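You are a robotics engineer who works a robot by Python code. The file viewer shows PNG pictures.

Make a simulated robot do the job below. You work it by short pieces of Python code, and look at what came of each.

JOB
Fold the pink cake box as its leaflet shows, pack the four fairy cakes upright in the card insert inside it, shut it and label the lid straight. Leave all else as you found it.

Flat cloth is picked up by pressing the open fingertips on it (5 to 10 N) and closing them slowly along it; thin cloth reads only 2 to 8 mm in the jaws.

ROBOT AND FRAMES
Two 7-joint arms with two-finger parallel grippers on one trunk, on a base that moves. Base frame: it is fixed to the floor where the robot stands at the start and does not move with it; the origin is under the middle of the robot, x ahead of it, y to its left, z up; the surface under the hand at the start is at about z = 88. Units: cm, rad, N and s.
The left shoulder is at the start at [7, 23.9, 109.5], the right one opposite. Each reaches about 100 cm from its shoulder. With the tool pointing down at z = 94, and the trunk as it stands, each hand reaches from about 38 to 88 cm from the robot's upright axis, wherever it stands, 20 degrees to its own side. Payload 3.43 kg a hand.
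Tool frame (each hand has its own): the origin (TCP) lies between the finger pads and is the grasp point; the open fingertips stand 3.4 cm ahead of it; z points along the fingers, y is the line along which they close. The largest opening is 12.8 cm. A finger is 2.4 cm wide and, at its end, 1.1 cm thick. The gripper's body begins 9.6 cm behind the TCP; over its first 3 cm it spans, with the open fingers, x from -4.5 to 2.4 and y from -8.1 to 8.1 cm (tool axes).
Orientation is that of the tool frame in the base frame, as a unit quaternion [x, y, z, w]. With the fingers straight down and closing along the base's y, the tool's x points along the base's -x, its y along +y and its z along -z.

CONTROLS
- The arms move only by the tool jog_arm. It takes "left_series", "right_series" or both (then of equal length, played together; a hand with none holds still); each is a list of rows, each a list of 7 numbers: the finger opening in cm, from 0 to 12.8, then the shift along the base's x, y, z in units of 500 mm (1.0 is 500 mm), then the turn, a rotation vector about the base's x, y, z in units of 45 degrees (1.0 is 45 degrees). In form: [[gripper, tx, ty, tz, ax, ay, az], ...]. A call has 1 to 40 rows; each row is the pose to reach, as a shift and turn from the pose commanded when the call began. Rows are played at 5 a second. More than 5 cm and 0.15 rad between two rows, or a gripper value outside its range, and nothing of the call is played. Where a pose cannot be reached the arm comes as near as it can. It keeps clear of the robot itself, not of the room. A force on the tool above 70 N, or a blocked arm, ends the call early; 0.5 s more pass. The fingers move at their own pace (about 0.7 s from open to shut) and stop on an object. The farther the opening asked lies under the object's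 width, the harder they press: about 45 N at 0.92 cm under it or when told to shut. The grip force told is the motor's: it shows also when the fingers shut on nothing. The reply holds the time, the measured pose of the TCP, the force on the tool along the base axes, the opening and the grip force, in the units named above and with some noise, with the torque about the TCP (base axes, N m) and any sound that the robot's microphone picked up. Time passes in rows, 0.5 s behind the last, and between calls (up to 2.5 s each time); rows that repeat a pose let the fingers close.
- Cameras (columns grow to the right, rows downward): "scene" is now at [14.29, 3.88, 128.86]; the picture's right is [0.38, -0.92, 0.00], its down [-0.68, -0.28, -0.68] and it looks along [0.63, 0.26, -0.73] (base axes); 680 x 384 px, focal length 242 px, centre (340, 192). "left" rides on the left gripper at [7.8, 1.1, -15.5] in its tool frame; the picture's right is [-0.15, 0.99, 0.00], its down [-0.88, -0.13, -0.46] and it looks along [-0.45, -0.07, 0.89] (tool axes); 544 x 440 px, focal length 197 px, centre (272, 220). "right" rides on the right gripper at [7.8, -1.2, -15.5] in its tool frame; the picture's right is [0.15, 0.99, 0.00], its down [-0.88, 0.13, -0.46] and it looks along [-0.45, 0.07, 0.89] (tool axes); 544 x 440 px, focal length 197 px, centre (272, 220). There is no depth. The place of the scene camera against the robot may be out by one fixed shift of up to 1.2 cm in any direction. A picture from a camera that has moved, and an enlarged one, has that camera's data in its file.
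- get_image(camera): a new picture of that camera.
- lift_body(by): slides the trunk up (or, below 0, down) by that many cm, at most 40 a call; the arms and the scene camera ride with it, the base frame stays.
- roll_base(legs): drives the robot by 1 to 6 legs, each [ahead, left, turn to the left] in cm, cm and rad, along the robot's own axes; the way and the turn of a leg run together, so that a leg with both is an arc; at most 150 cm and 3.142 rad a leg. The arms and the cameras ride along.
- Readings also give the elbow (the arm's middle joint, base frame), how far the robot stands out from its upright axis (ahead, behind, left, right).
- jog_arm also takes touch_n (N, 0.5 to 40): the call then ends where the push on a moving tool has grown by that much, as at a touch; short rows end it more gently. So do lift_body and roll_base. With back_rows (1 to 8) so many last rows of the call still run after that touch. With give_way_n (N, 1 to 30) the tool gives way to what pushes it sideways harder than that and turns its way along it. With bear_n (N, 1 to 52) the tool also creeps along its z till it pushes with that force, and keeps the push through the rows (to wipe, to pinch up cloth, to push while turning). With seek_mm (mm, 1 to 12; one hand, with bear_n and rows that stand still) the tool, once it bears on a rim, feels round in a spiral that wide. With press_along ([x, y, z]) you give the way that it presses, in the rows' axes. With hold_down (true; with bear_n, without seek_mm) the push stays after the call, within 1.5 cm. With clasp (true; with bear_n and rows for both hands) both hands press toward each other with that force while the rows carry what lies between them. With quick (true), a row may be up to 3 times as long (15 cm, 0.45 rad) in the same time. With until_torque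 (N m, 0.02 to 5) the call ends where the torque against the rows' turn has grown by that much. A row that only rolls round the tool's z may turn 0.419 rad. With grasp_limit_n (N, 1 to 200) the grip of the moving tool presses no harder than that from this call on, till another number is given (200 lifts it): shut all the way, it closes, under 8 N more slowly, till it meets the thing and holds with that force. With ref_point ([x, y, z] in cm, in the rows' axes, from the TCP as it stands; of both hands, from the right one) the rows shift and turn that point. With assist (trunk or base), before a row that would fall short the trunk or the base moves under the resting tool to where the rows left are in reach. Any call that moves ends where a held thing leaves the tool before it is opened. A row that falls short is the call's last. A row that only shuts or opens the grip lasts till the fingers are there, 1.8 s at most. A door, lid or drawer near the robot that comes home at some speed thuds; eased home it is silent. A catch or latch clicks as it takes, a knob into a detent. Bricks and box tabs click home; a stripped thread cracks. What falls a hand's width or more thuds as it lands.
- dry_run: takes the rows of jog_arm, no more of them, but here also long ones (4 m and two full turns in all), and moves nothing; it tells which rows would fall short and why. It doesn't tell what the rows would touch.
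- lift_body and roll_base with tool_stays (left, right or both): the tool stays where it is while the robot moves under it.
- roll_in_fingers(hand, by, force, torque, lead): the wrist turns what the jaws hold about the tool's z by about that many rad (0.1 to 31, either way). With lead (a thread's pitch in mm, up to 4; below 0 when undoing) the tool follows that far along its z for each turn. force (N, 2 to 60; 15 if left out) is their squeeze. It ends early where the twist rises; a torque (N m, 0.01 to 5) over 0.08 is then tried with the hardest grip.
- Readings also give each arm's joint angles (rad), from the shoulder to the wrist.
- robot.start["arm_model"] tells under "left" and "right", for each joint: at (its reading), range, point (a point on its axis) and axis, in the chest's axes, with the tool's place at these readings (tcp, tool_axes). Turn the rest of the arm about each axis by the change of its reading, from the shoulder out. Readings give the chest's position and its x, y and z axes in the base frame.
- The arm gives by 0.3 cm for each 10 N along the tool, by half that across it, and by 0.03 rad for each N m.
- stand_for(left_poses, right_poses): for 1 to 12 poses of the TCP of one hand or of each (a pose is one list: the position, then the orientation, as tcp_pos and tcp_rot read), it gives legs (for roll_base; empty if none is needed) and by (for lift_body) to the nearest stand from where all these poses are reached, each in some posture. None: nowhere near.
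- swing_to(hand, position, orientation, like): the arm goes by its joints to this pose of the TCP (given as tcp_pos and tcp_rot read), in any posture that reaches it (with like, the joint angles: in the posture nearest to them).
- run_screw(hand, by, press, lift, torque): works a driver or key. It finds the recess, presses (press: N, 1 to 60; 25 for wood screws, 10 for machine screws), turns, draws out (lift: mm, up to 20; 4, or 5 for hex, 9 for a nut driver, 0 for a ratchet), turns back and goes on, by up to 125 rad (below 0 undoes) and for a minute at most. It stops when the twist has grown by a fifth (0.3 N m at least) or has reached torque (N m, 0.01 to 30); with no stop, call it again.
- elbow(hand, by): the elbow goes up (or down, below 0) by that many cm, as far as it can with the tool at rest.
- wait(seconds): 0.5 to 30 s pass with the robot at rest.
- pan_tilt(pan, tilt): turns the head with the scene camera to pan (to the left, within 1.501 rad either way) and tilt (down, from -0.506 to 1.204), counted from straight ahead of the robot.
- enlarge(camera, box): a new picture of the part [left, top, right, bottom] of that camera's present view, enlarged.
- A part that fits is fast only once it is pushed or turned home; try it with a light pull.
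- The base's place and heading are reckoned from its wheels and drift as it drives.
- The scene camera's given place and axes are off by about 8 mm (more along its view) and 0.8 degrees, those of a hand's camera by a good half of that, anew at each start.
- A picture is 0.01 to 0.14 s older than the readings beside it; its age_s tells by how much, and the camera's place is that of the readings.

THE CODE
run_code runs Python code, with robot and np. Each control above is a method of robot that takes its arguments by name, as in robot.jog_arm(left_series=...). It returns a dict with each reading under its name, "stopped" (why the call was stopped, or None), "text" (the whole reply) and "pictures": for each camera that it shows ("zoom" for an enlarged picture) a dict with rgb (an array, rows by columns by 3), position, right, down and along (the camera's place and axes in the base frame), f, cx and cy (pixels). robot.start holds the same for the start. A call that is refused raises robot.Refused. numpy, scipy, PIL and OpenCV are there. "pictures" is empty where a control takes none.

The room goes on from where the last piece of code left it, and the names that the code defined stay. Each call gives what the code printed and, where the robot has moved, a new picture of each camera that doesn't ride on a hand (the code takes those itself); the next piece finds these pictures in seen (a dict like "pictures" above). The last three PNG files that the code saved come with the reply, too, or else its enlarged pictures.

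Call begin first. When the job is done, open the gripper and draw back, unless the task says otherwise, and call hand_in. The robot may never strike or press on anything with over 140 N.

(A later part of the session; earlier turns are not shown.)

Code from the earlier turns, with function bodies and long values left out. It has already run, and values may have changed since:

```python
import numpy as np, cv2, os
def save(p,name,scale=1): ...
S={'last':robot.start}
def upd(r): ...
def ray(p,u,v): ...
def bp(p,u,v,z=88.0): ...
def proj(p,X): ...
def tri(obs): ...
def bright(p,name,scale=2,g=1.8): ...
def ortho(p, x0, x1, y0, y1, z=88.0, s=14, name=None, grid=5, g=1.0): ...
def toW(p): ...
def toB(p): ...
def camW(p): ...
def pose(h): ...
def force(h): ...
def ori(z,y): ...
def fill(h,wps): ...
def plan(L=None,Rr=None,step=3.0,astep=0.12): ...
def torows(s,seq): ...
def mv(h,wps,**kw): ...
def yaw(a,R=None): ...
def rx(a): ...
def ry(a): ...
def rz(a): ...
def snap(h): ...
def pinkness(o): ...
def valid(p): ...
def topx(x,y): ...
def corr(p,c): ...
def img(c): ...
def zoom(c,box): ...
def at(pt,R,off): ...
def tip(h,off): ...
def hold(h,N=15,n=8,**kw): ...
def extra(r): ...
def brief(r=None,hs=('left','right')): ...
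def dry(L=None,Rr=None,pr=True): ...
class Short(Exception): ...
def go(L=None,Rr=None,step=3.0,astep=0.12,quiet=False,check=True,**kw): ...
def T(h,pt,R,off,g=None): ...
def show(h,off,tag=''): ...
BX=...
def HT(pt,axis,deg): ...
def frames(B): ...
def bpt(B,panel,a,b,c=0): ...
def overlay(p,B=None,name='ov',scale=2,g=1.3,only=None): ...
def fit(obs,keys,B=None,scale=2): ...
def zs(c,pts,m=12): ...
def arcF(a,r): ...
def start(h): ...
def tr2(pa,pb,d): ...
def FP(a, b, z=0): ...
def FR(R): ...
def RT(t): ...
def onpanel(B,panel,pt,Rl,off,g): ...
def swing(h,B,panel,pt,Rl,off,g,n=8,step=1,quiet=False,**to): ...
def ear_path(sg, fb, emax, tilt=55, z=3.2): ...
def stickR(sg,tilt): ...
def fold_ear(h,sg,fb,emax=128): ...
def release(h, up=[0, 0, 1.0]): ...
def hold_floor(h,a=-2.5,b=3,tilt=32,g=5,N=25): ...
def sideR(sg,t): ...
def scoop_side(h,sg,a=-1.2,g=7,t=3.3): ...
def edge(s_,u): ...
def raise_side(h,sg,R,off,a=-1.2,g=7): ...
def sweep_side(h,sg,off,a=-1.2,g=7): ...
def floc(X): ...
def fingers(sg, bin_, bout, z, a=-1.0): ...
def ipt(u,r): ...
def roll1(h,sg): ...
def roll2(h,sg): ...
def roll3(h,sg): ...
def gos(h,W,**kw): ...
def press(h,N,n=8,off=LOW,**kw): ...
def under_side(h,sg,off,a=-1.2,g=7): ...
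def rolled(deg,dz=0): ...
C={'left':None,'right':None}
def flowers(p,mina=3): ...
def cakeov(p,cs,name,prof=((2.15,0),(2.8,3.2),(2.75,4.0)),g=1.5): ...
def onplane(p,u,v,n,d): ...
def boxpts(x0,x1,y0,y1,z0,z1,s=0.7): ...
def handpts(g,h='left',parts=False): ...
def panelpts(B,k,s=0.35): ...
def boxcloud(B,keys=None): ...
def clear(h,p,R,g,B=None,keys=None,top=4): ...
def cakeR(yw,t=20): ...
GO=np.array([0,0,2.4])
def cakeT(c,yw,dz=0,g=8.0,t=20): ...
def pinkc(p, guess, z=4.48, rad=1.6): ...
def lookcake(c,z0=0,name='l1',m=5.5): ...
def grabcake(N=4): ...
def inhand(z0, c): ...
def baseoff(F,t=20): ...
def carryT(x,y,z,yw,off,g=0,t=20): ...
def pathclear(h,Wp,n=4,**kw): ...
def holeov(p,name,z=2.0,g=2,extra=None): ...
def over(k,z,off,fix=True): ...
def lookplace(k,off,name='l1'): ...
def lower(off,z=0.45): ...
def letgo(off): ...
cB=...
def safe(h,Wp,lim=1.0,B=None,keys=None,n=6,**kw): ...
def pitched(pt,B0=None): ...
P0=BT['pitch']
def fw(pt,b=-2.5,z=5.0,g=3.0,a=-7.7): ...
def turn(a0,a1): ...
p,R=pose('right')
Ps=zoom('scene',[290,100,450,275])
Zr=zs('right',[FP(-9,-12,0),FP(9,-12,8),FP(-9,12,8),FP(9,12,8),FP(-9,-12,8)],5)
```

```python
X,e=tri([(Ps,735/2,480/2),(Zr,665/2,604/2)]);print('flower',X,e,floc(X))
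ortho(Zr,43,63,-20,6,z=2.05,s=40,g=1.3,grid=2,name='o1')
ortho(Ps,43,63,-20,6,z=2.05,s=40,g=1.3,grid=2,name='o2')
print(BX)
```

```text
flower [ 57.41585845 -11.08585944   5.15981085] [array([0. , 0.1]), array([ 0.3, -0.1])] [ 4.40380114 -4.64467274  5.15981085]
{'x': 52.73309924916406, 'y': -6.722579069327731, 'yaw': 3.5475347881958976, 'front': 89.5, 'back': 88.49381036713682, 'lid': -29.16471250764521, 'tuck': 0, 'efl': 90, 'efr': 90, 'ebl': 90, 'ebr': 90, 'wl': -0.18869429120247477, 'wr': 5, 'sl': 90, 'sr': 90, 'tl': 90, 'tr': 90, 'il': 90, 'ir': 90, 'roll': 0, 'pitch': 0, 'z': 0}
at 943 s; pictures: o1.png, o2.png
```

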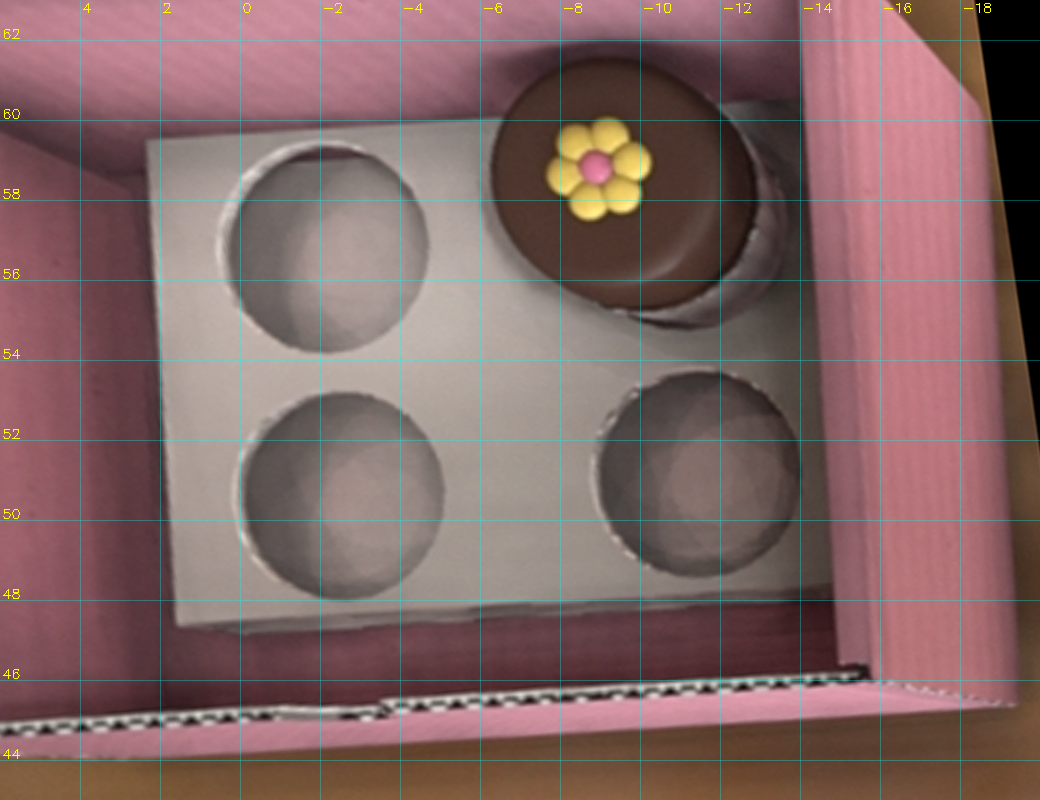

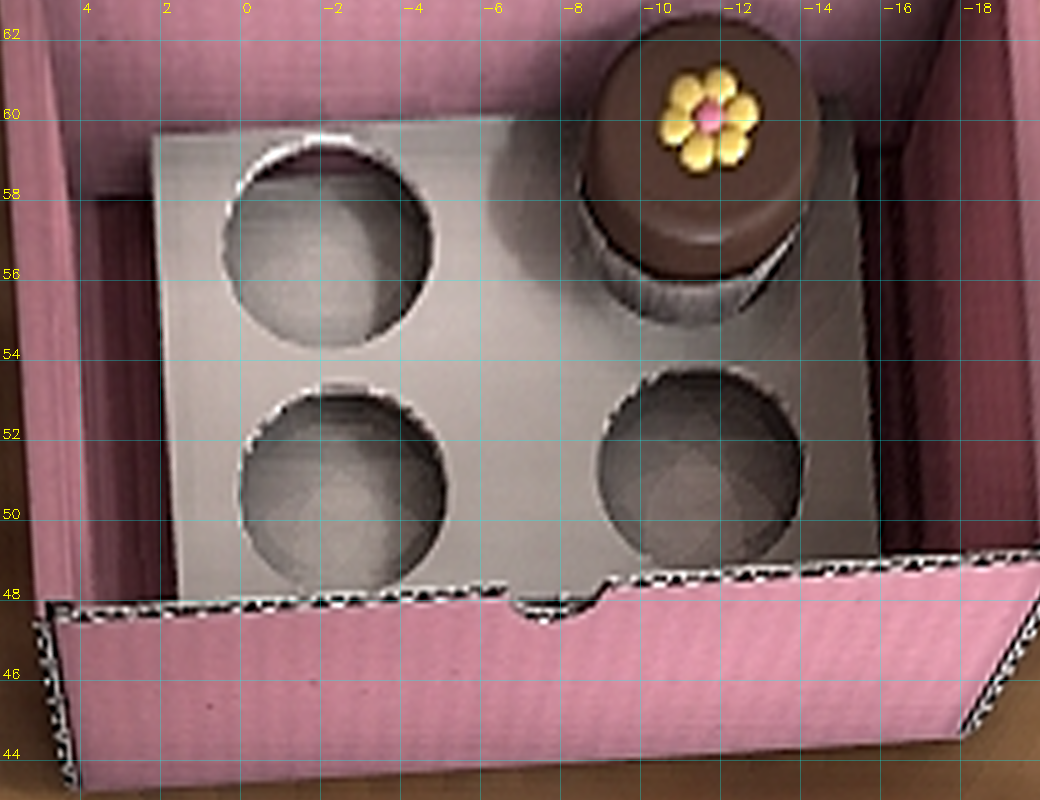

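```python
Rb=yaw(3.4);mid=np.array([50.88,-6.96,0])
safe('right',[([46,-24,18],rx(15)*yaw(-35),5),(mid+[-1,0,15],Rb,7.2),(mid+[0,0,8],Rb,7.2)],lim=1.5,step=2.5)
go(Rr=[(mid+[0,0,4.5],Rb,7.2)],step=0.6,touch_n=2.5)
Zr=img('right');ortho(Zr,43,63,-20,6,z=2.05,s=40,g=1.8,grid=2,name='o1')
```

```text
clear [(8.1, 'f+', 'sr'), (4.7, 'f-', 'ir'), (4.2, 'f+', 'front')]
right p [50.94 -7.03  8.05] y [-0.06  1.    0.  ] z [-0.  0. -1.] F [ 0.2 -0.1  0.1] M [-0.   -0.01 -0.01] op 7.22 gf 0.0 j [1.4, 0.5, -1.5, 2.0, -1.7, 1.6, -1.7]
right p [51.02 -6.96  4.55] y [-0.06  1.    0.  ] z [-0.  0. -1.] F [-0.5 -0.1  0.6] M [0.04 0.02 0.02] op 7.22 gf 0.1 j [1.3, 0.4, -1.5, 1.9, -1.8, 1.6, -1.7]
at 950 s; pictures: scene, o1.png
```

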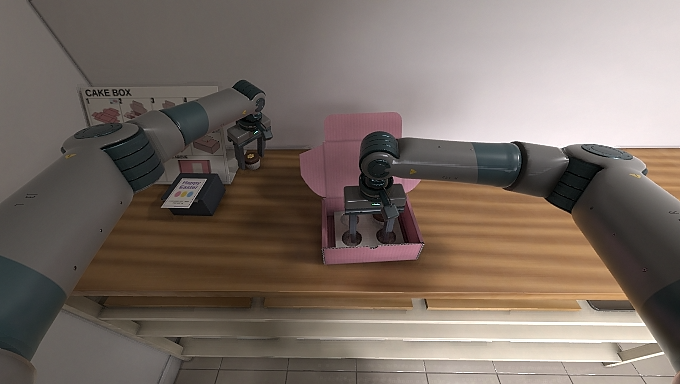

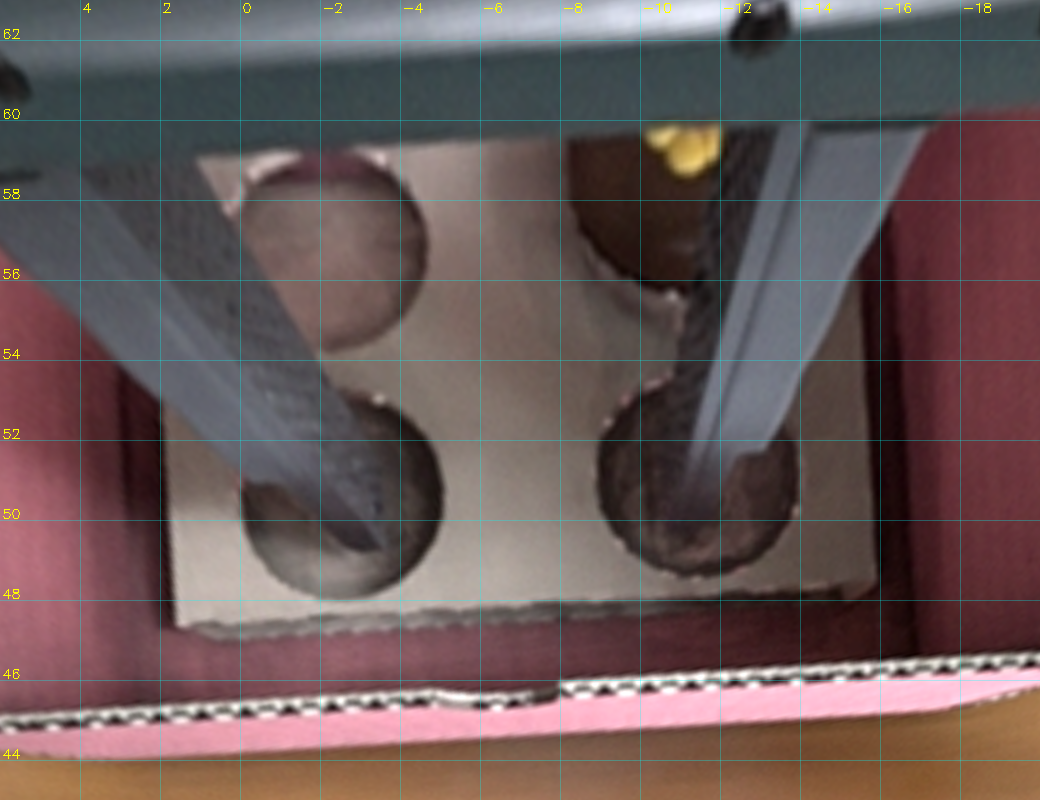

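```python
p,R=start('right')[:2];p=p+[-0.1,0,0]
go(Rr=[(p,R,5.2),(p,R,3.0),(p,R,3.0),(p,R,3.0),(p,R,3.0)],grasp_limit_n=8,quiet=True)
q=p+rz(3.5).apply([-0.6,0.08,0.05])
go(Rr=[(q,R,3.0)],step=0.12)
go(Rr=[(q,R,5.5),(q,R,7),(q,R,7)],quiet=True)
safe('right',[(q+[0,0,5],R,7),(q+[-1,0,11],R,7)],lim=0.5,step=1.5)
safe('right',[([46,-24,18],rx(15)*yaw(-35),3),([44,-32,20],rx(40)*yaw(-90),0)],lim=1.5,step=3)
Ps=zoom('scene',[290,100,450,275]);overlay(Ps,BX,'s1',only=['front','floor','lid','wl','wr','tuck'])
Zr=zs('right',[FP(-9,-12,0),FP(9,-12,8),FP(-9,12,8),FP(9,12,8),FP(-9,-12,8)],5)
ortho(Zr,43,63,-20,6,z=2.05,s=40,g=1.3,grid=2,name='o1')
```

```text
right p [50.19 -6.97  4.53] y [-0.06  1.   -0.  ] z [-0.01 -0.   -1.  ] F [-0.4 -0.4  0.5] M [-0.01  0.01  0.04] op 3.92 gf 8.8 j [1.3, 0.5, -1.5, 2.0, -1.8, 1.6, -1.7]
clear [(2.0, 'f+', 'counter'), (3.7, 'f+', 'front')]
right p [49.21 -6.95 15.59] y [-0.06  1.   -0.  ] z [-0. -0. -1.] F [-0.7  0.4  1.1] M [-0.   -0.01  0.  ] op 7.03 gf 0.2 j [1.5, 0.4, -1.4, 2.0, -1.6, 1.7, -1.6]
clear [(5.2, 'f-', 'front'), (8.9, 'f+', 'sr')]
right p [ 44.07 -32.12  19.96] y [1.   0.01 0.  ] z [ 0.    0.64 -0.77] F [-0.1  0.  -0.1] M [-0.   -0.02  0.  ] op 2.3 gf 0.3 j [1.3, 1.4, -1.2, 2.1, -1.0, 1.2, -1.0]
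at 963 s; pictures: scene, s1.png, o1.png
```

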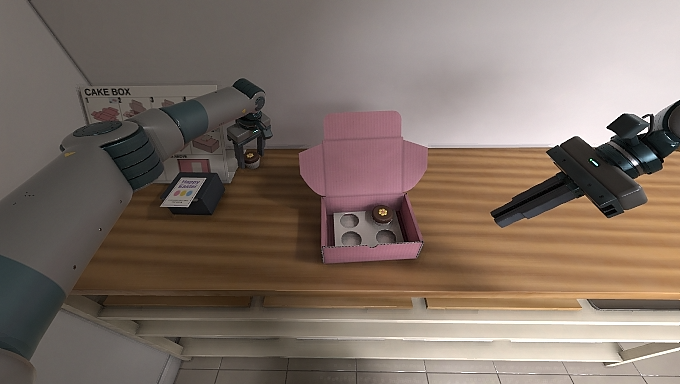

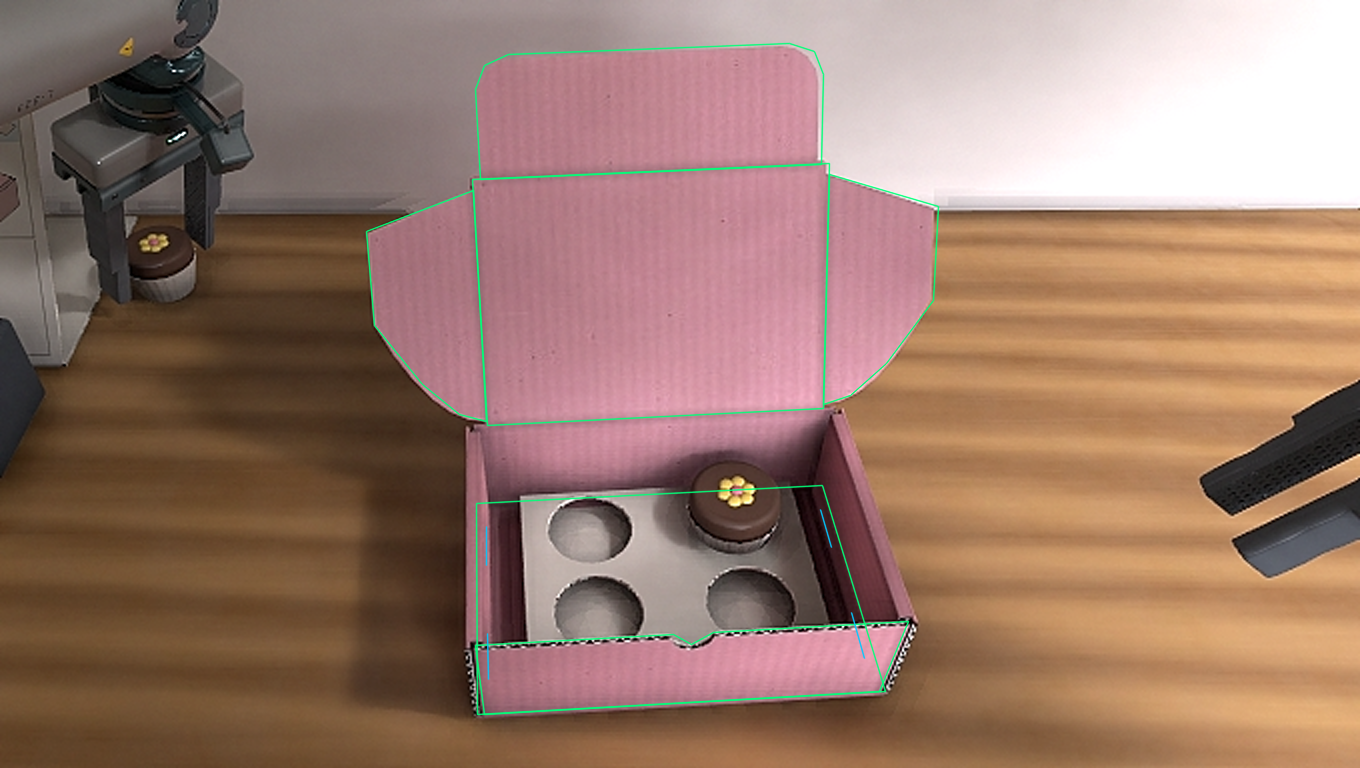

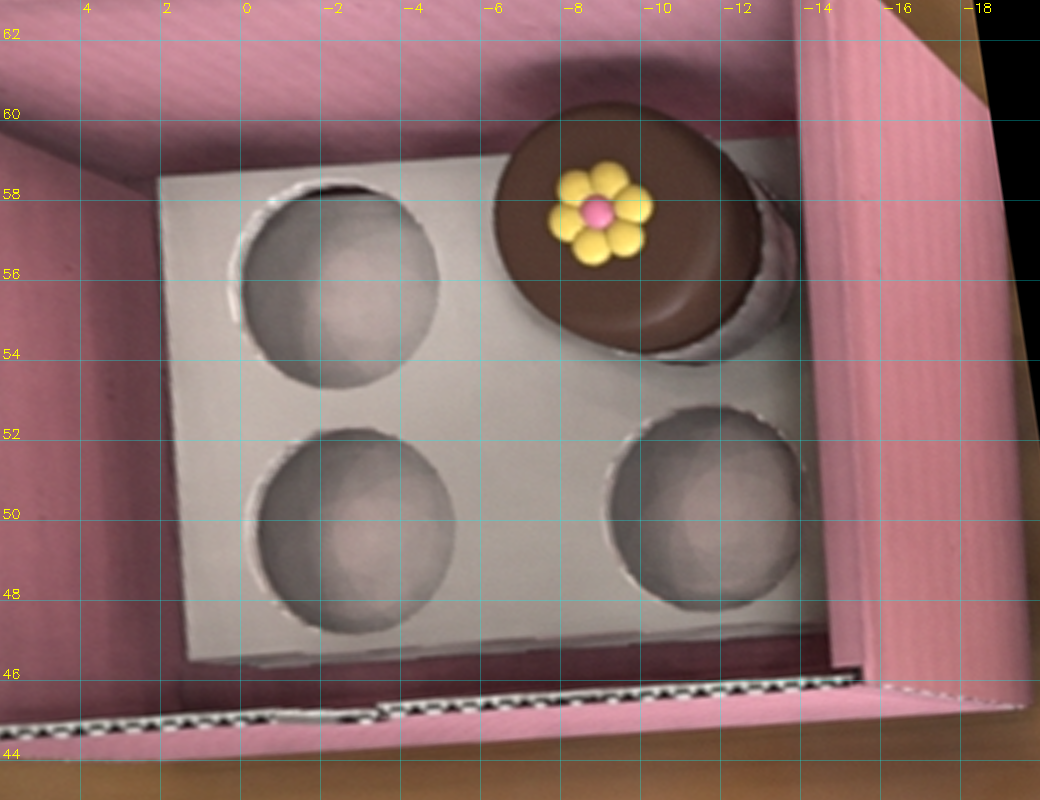

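```python
HOLE={'FL':(49.85,-2.6),'FR':(50.4,-11.55),'BL':(56.05,-2.25),'BR':(56.6,-11.15)}
def centre(c,g=7.5):
    f=lookcake(c)
    if f is None or np.linalg.norm(f[:2]-np.array(c[:2]))>0.8: raise RuntimeError('cake not found')
    e=np.r_[f[:2],3.15]-tip('left',GO);print('err',np.round(e,2))
    p,R=start('left')[:2];go(L=[(p+e,R,g)]*2,step=0.3,quiet=True);return f
def pick(c):
    f=centre(c);pg,Rg=grabcake()
    if not 5.4<S['last']['left_opening']<6: raise RuntimeError('grip')
    F0=inhand(0,f)
    go(L=[(start('left')[0]+[0,0,3],start('left')[1],0)],step=0.8)
    F1=inhand(pose('left')[0][2]-pg[2],f);print('in hand',F0,F1)
    return baseoff((F0+F1)/2)
OFF=pick(cB)
Wp=[carryT(80,27.5,5,50,OFF),carryT(73,26,11,30,OFF),carryT(52,23,11,5,OFF),carryT(50,5,11,3.5,OFF),carryT(55,-3,10,3.5,OFF)]
safe('left',Wp,lim=1.5,step=2.2)
Lb=zs('left',[FP(-8,-12,2),FP(8,-12,2),FP(-8,12,2),FP(8,12,2)],3);holeov(Lb,'o1',z=2.05)
```

```text
flower (array([82.86369142, 31.71087276,  4.48      ]), 224)
err [-0.02 -0.26  0.12]
left p [82.3  31.04  5.41] y [-0.82  0.57  0.  ] z [ 0.19  0.28 -0.94] F [-0.4  0.6  0.5] M [-0.02 -0.03  0.  ] op 5.67 gf 5.3 j [1.4, 0.4, -1.6, 0.8, -2.0, 1.4, -1.7]
flower (array([82.95358056, 31.52224057,  4.48      ]), 223)
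left p [82.27 31.09  8.47] y [-0.82  0.57  0.01] z [ 0.19  0.28 -0.94] F [0.5 0.2 0.6] M [-0.03 -0.01  0.01] op 5.67 gf 5.8 j [1.5, 0.4, -1.5, 0.8, -2.0, 1.5, -1.7]
flower (array([82.84707241, 31.63196125,  7.54      ]), 219)
in hand [-0.41149975 -0.26351764  1.13589135] [-0.41957528 -0.16569726  1.13751097]
clear [(3.5, 'f+', 'leaflet'), (6.1, 'f+', 'leaflet'), (8.2, 'body', 'wl'), (5.2, 'f-', 'il'), (4.6, 'f+', 'il')]
left p [54.27 -2.88 15.22] y [-0.06  1.    0.  ] z [ 0.34  0.03 -0.94] F [ 0.5 -0.  -0.2] M [-0.02 -0.03 -0.02] op 5.67 gf 5.5 j [1.5, 0.2, -1.5, 2.0, -1.9, 1.7, -1.4]
at 976 s; pictures: scene, l1.png, o1.png
```

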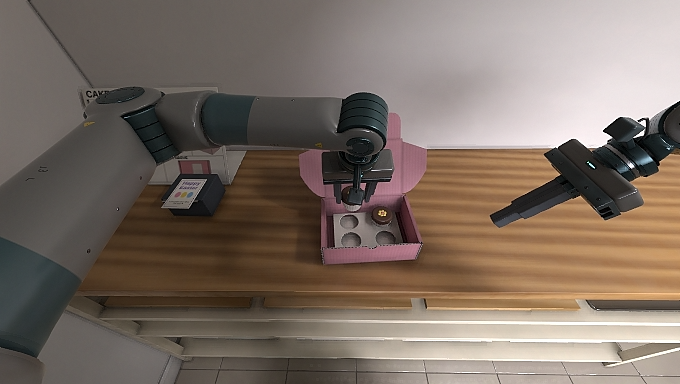

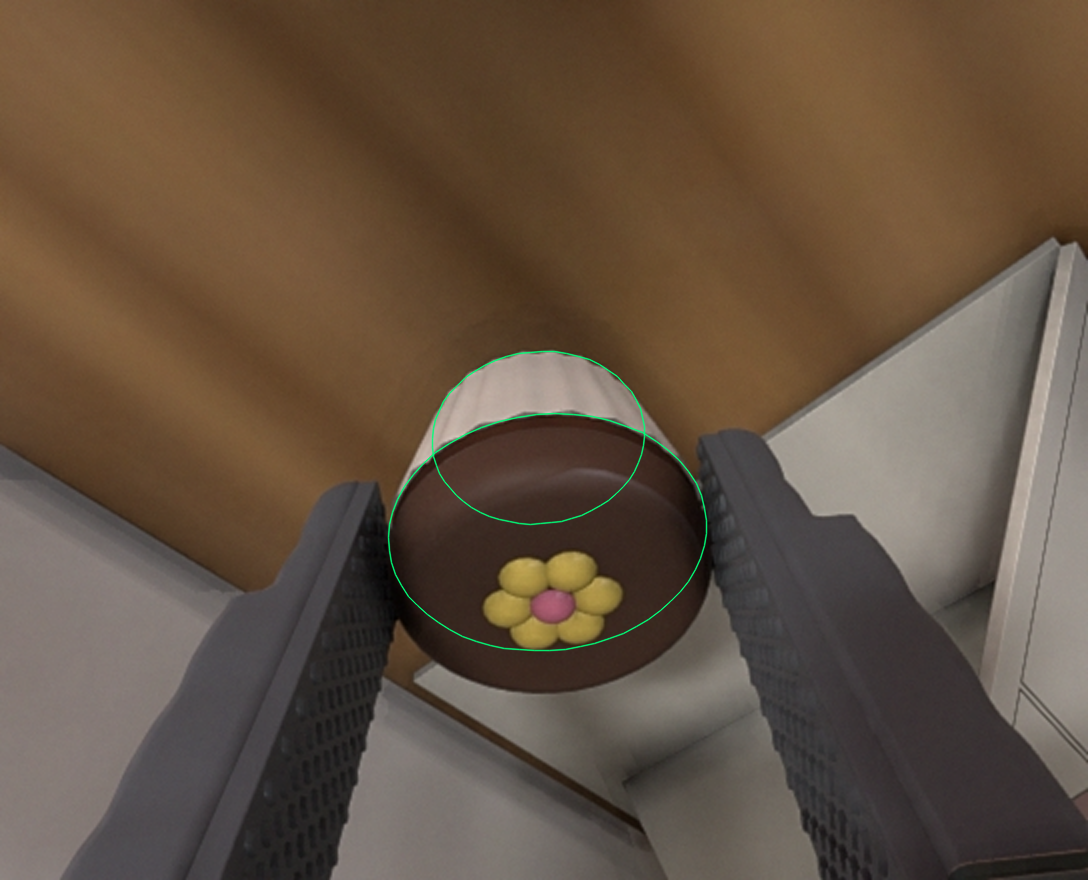

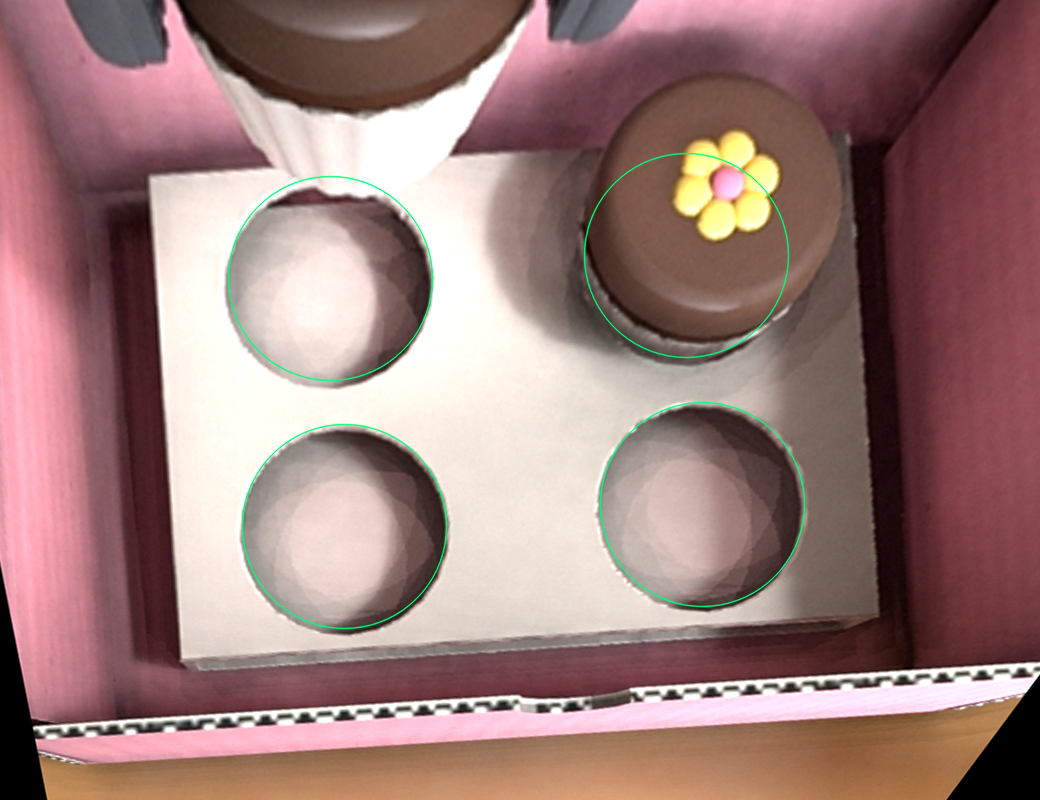

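```python
HOLE.update(FL=(49.77,-2.62),FR=(50.33,-11.55),BL=(55.93,-2.23),BR=(56.5,-11.15))
OFF[1]=-0.1
over('BL',8,OFF,False);over('BL',2.7,OFF);lookplace('BL',OFF)
bright(zs('right',[FP(-9,-12,0),FP(9,-12,8),FP(-9,12,8),FP(9,12,8),FP(-9,-12,8)],5),'r1',2,1.5)
```

```text
base at [55.97 -2.3   7.91] aim (55.93, -2.23) F [ 0.2 -0.3  0.3]
base at [55.93 -2.13  2.65] aim (55.93, -2.23) F [-0.9 -0.3 -0.3]
at 978 s; pictures: scene, l1.png, r1.png
```

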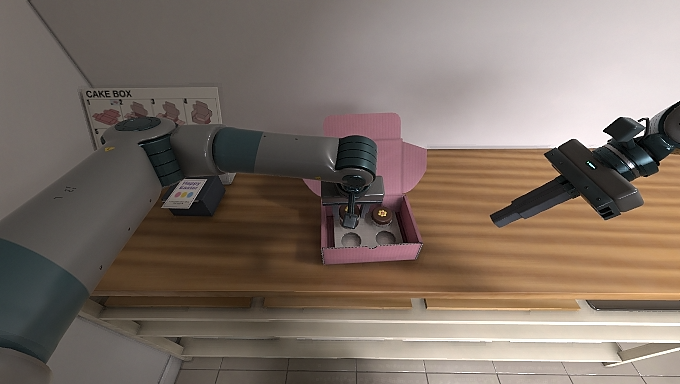

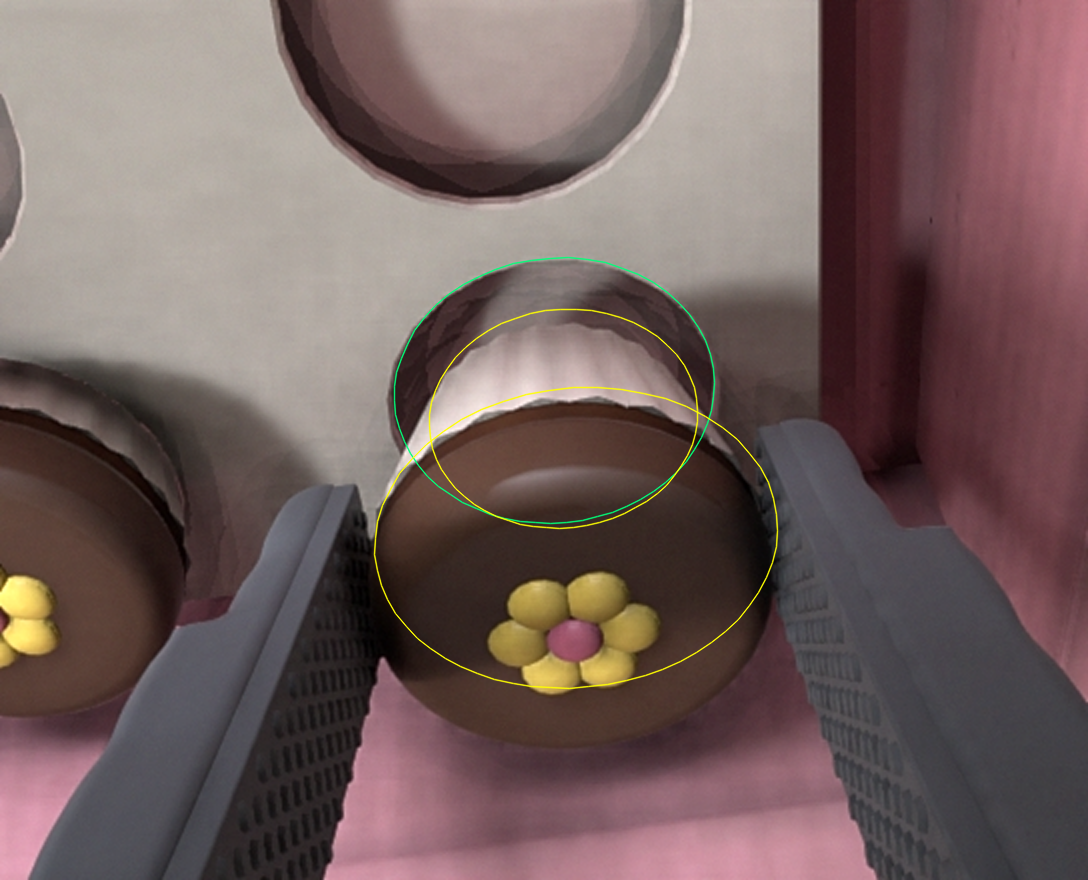

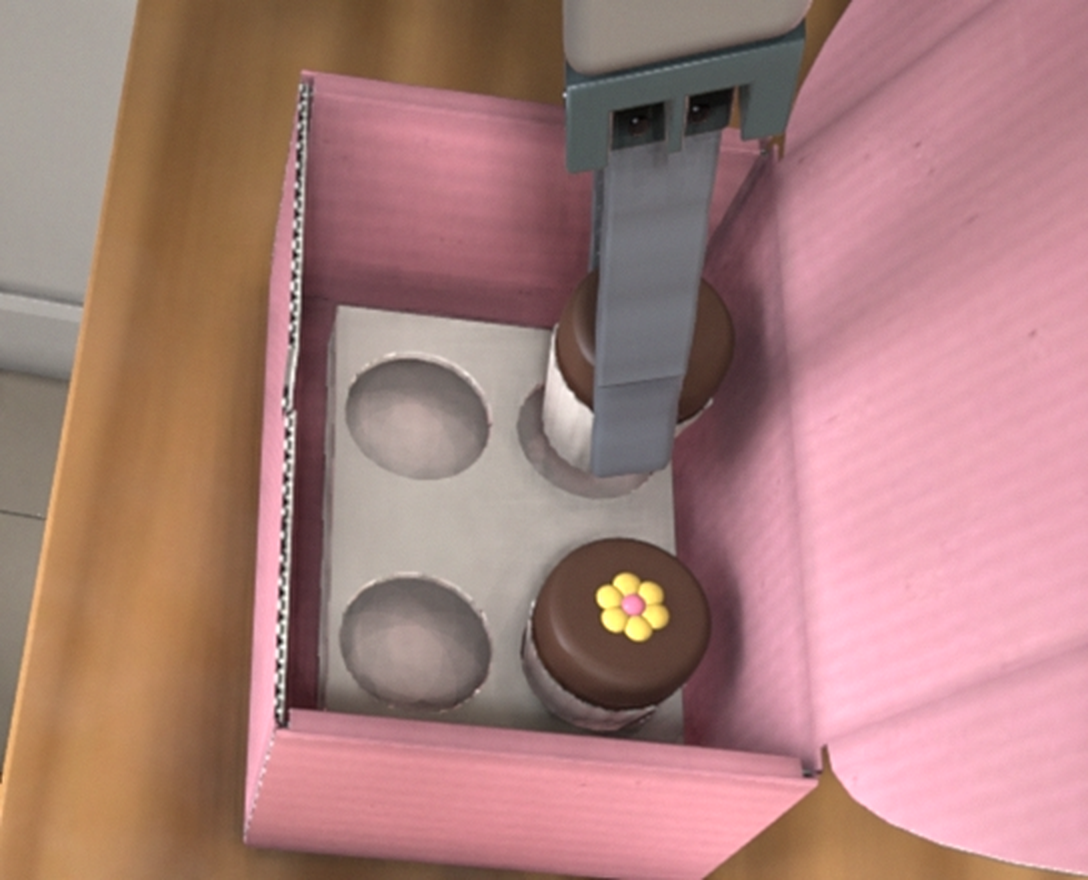

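```python
p,R=start('left')[:2];go(L=[(p+[-0.2,-0.1,0],R,0)]*2,quiet=True)
lower(OFF,0.5)
if tip('left',OFF)[2]>1.0: raise RuntimeError('stuck high')
def letgo(off):
    if tip('left',off)[2]>0.62: lower(off,0.5)
    p,R=start('left')[:2]
    go(L=[(p,R,6.3),(p,R,6.7),(p,R,6.7),(p,R,6.7)],quiet=True)
    go(L=[(p+[0,0,3],R,6.7)],step=0.8,quiet=True)
    go(L=[(p+[-1,0,9],R,6.7)],step=2)
letgo(OFF)
bright(zs('right',[FP(-9,-12,0),FP(9,-12,8),FP(-9,12,8),FP(9,12,8),FP(-9,-12,8)],5),'r1',2,1.5)
safe('left',[cakeT((50,2),3.5,11,7.5),cakeT((48,25),20,13,7.5),cakeT((48,52),70,14,7.5)],lim=3,step=3.5)
print('elbow',toW(S['last']['left_elbow']),S['last']['stands out'])
La=img('left');bright(La,'l0',2,1.5)
Sa=zoom('scene',[10,160,150,275]);bright(Sa,'s1',2,1.4)
```

```text
left p [55.06 -2.24  5.96] y [-0.05  1.    0.01] z [ 0.34  0.02 -0.94] F [1.  0.5 0.6] M [-0.01  0.02 -0.02] op 5.64 gf 5.7 j [1.4, 0.3, -1.7, 1.9, -2.1, 1.6, -1.4]
base [55.85 -2.26  0.55]
left p [53.87 -2.29 14.89] y [-0.05  1.    0.01] z [ 0.34  0.02 -0.94] F [ 0.6 -0.1  0.1] M [0.   0.   0.01] op 6.66 gf 0.0 j [1.5, 0.3, -1.6, 2.0, -1.9, 1.7, -1.4]
clear [(4.2, 'f+', 'il'), (5.9, 'f-', 'il'), (9.1, 'f-', 'disp')]
left p [47.75 51.33 19.23] y [-0.94  0.34  0.  ] z [ 0.12  0.32 -0.94] F [-0.7 -0.2 -0.2] M [ 0.03 -0.01  0.01] op 7.43 gf 0.1 j [1.6, 1.3, -1.5, 2.1, -1.8, 1.8, -1.2]
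elbow [18.41213944 64.50291405 38.24      ] [55.3, 29.9, 72.4, 73.1]
at 990 s; pictures: scene, r1.png, l0.png, s1.png
```

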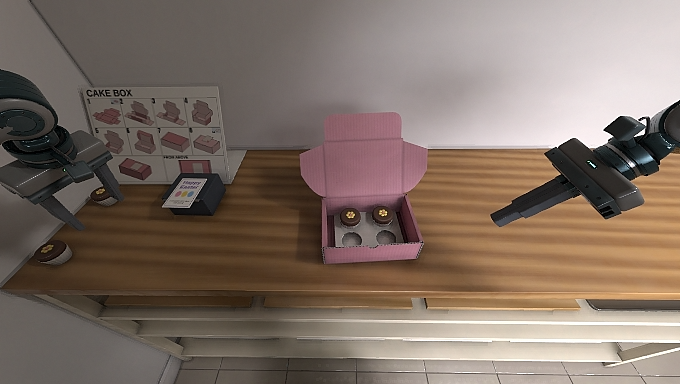

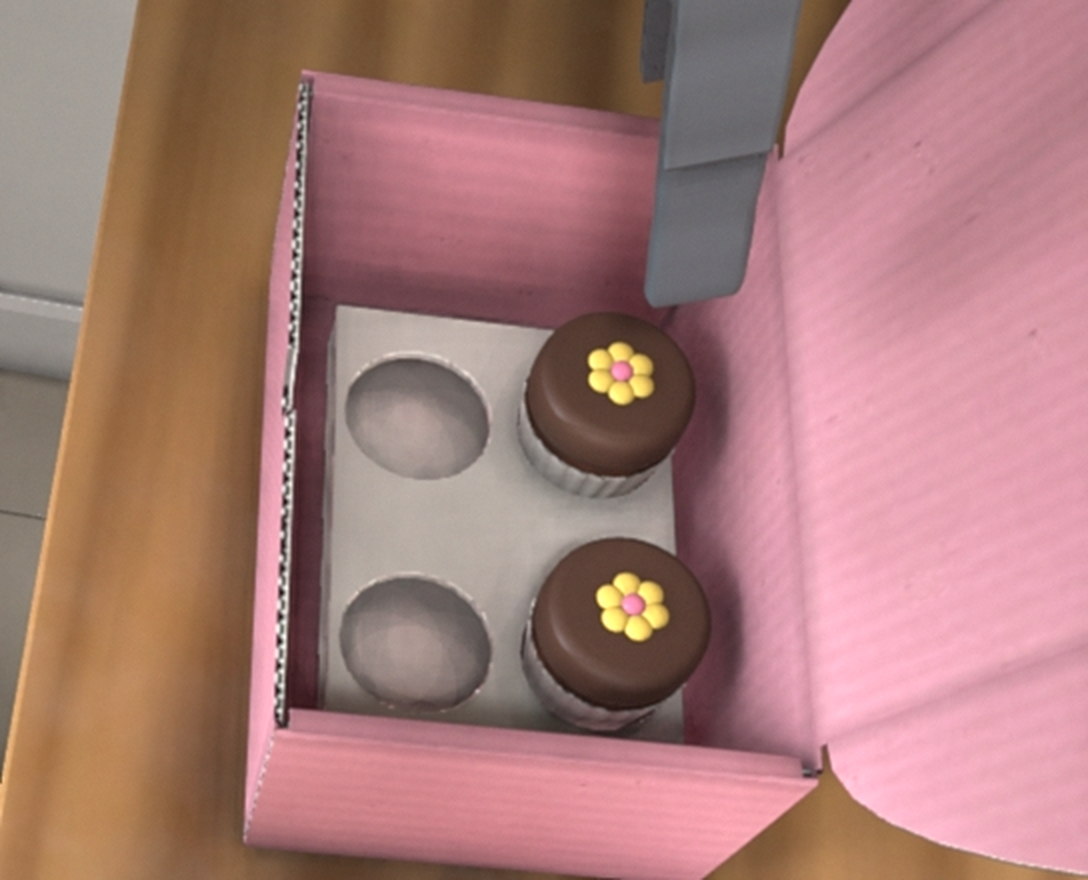

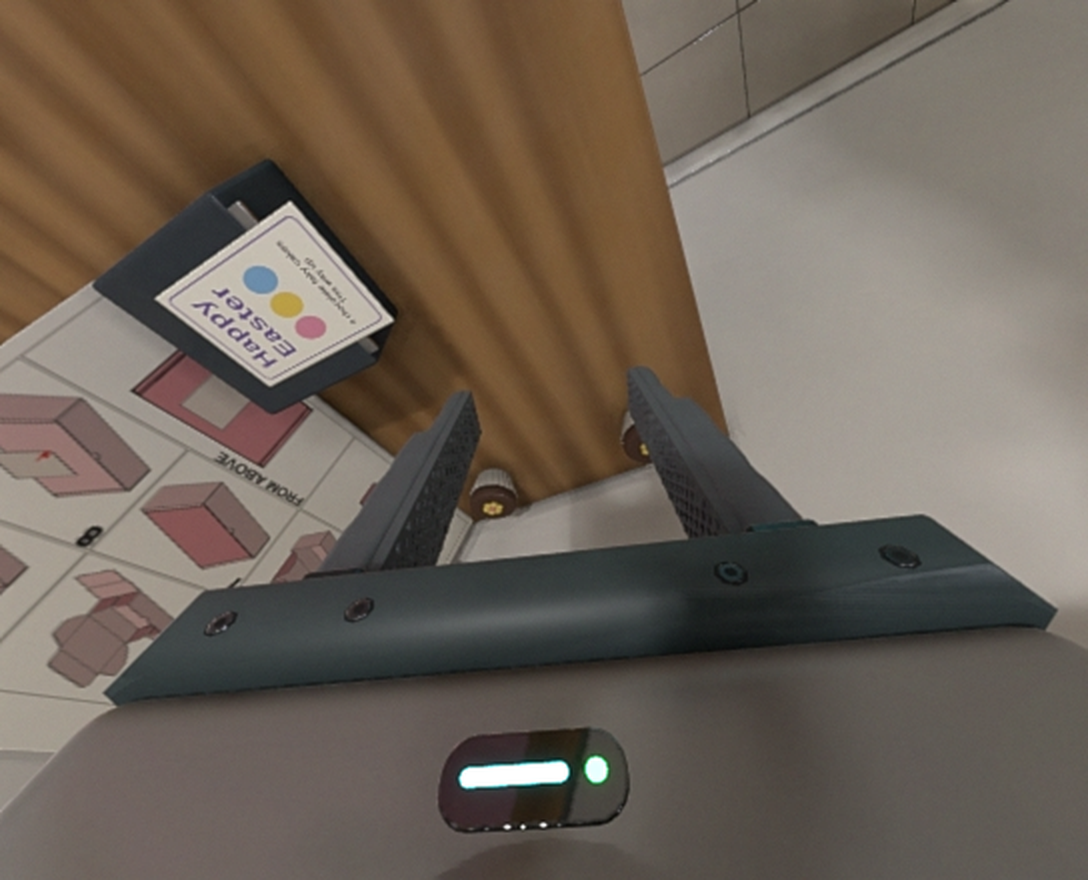

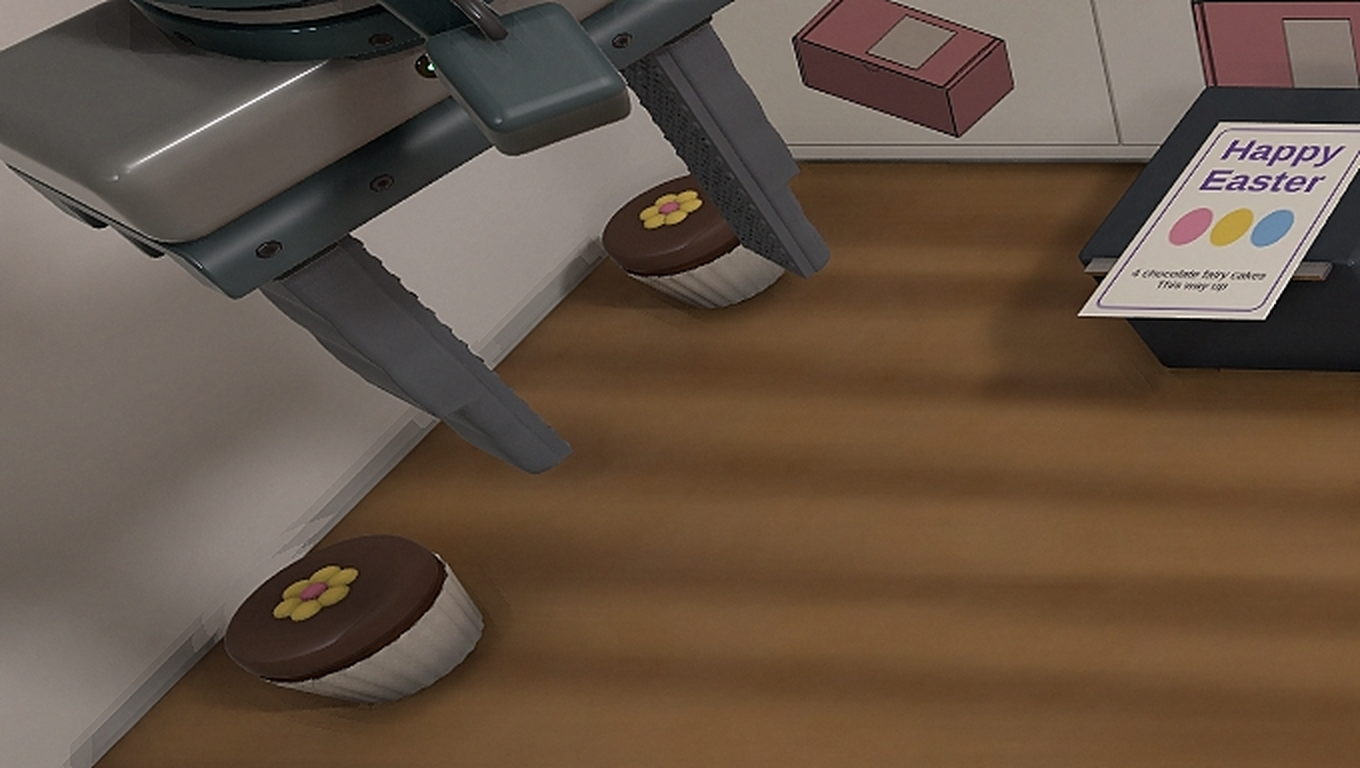

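```python
cC=bp(Sa,315/2,591/2,4.48);cD=bp(Sa,669/2,208/2,4.48);print(cC,cD,bp(La,492/2,508/2,4.48))
print('wall',bp(Sa,92/2,765/2,0),bp(Sa,600/2,262/2,0),bp(La,560/2,494/2,0))
for c,yws in((cC,(75,90)),(cD,(60,75,90))):
    for yw in yws:
        print(np.round(c,1),yw,clear('left',*cakeT(c,yw,0,7.5)),clear('left',*cakeT(c,yw,7,7.5),top=2));dry([cakeT(c,yw,7),cakeT(c,yw,0)])
```

```text
[46.06628419 72.40632801  4.48      ] [65.92598866 73.33998797  4.48      ] [65.92763059 72.9507459   4.48      ]
wall [41.49203945 80.80409668  0.        ] [66.78067611 80.58445912  0.        ] [60.25460407 80.55237784  0.        ]
[46.1 72.4  4.5] 75 [(1.8, 'f+', 'counter'), (1.8, 'f-', 'counter'), (4.4, 'f+', 'lwall'), (4.9, 'body', 'lwall')] [(4.4, 'f+', 'lwall'), (4.9, 'body', 'lwall')]
every row is in reach
[46.1 72.4  4.5] 90 [(1.8, 'f+', 'counter'), (1.8, 'f-', 'counter'), (5.6, 'f+', 'lwall'), (5.6, 'f-', 'lwall')] [(5.6, 'f+', 'lwall'), (5.6, 'f-', 'lwall')]
every row is in reach
[65.9 73.3  4.5] 60 [(1.8, 'f+', 'counter'), (1.8, 'f-', 'counter'), (2.0, 'body', 'lwall'), (2.5, 'f+', 'lwall')] [(2.0, 'body', 'lwall'), (2.5, 'f+', 'lwall')]
every row is in reach
[65.9 73.3  4.5] 75 [(1.8, 'f+', 'counter'), (1.8, 'f-', 'counter'), (3.3, 'f-', 'leaflet'), (3.5, 'f+', 'lwall')] [(3.5, 'f+', 'lwall'), (3.9, 'body', 'lwall')]
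every row is in reach
[65.9 73.3  4.5] 90 [(1.8, 'f+', 'counter'), (1.8, 'f-', 'counter'), (3.1, 'f-', 'leaflet'), (4.7, 'f+', 'lwall')] [(4.7, 'f+', 'lwall'), (4.7, 'f-', 'lwall')]
every row is in reach
at 990 s; pictures: scene
```

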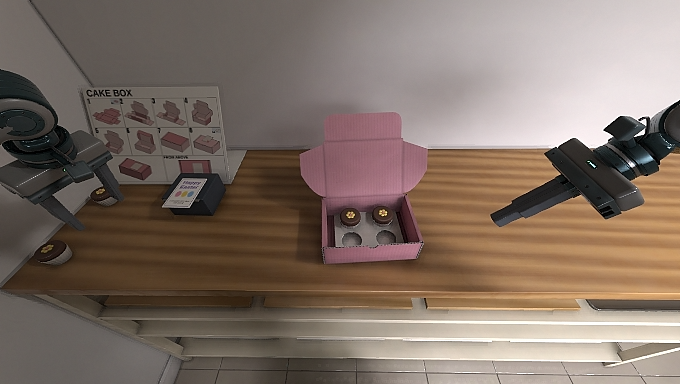

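```python
def approach(c,yw):
    safe('left',[cakeT(c,yw,7,7.5)],lim=2,step=2.5)
    print('elbow',np.round(toW(S['last']['left_elbow']),1),S['last']['stands out'])
    f=lookcake(c)
    if f is None or np.linalg.norm(f[:2]-np.array(c[:2]))>0.9: raise RuntimeError('cake not found')
    safe('left',[cakeT(f,yw,0,7.5)],lim=1.5,step=1,touch_n=3)
    return f
cC=approach(cC,82)
OFF=pick(cC)
bright(zoom('scene',[0,150,150,285]),'s1',2,1.4)
```

```text
clear [(5.0, 'f+', 'lwall')]
left p [45.9  71.66 12.26] y [-0.99  0.14  0.  ] z [ 0.04  0.34 -0.94] F [ 0.7  0.4 -0.9] M [ 0.01 -0.02  0.01] op 7.43 gf 0.1 j [1.4, 1.5, -1.5, 1.7, -1.9, 1.5, -1.5]
elbow [10.8 65.8 36.9] [54.1, 29.9, 75.0, 73.1]
flower (array([46.1874344 , 72.15125085,  4.48      ]), 279)
clear [(1.8, 'f+', 'counter')]
left p [46.06 71.39  5.26] y [-0.99  0.14  0.  ] z [ 0.04  0.34 -0.94] F [-0.8 -1.1  1. ] M [0.03 0.01 0.  ] op 7.43 gf 0.1 j [1.3, 1.5, -1.5, 1.6, -2.0, 1.3, -1.4]
flower (array([46.20509324, 72.26540585,  4.48      ]), 260)
err [0.04 0.07 0.15]
left p [46.19 71.36  5.36] y [-0.99  0.14  0.  ] z [ 0.05  0.34 -0.94] F [0.6 1.2 1.3] M [-0.03  0.01  0.03] op 5.66 gf 6.3 j [1.3, 1.5, -1.5, 1.6, -2.0, 1.3, -1.5]
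flower (array([46.29786161, 72.25984993,  4.48      ]), 268)
left p [46.13 71.52  8.36] y [-0.99  0.14  0.  ] z [ 0.05  0.34 -0.94] F [ 0.8 -0.2 -0.4] M [-0.03  0.01  0.04] op 5.66 gf 6.2 j [1.3, 1.5, -1.5, 1.7, -2.0, 1.4, -1.5]
flower (array([46.35824941, 72.28481644,  7.48      ]), 274)
in hand [-0.5555871   0.01299841  1.13551912] [-0.44775235 -0.1195821   1.09638476]
at 1001 s; pictures: scene, l1.png, s1.png
```

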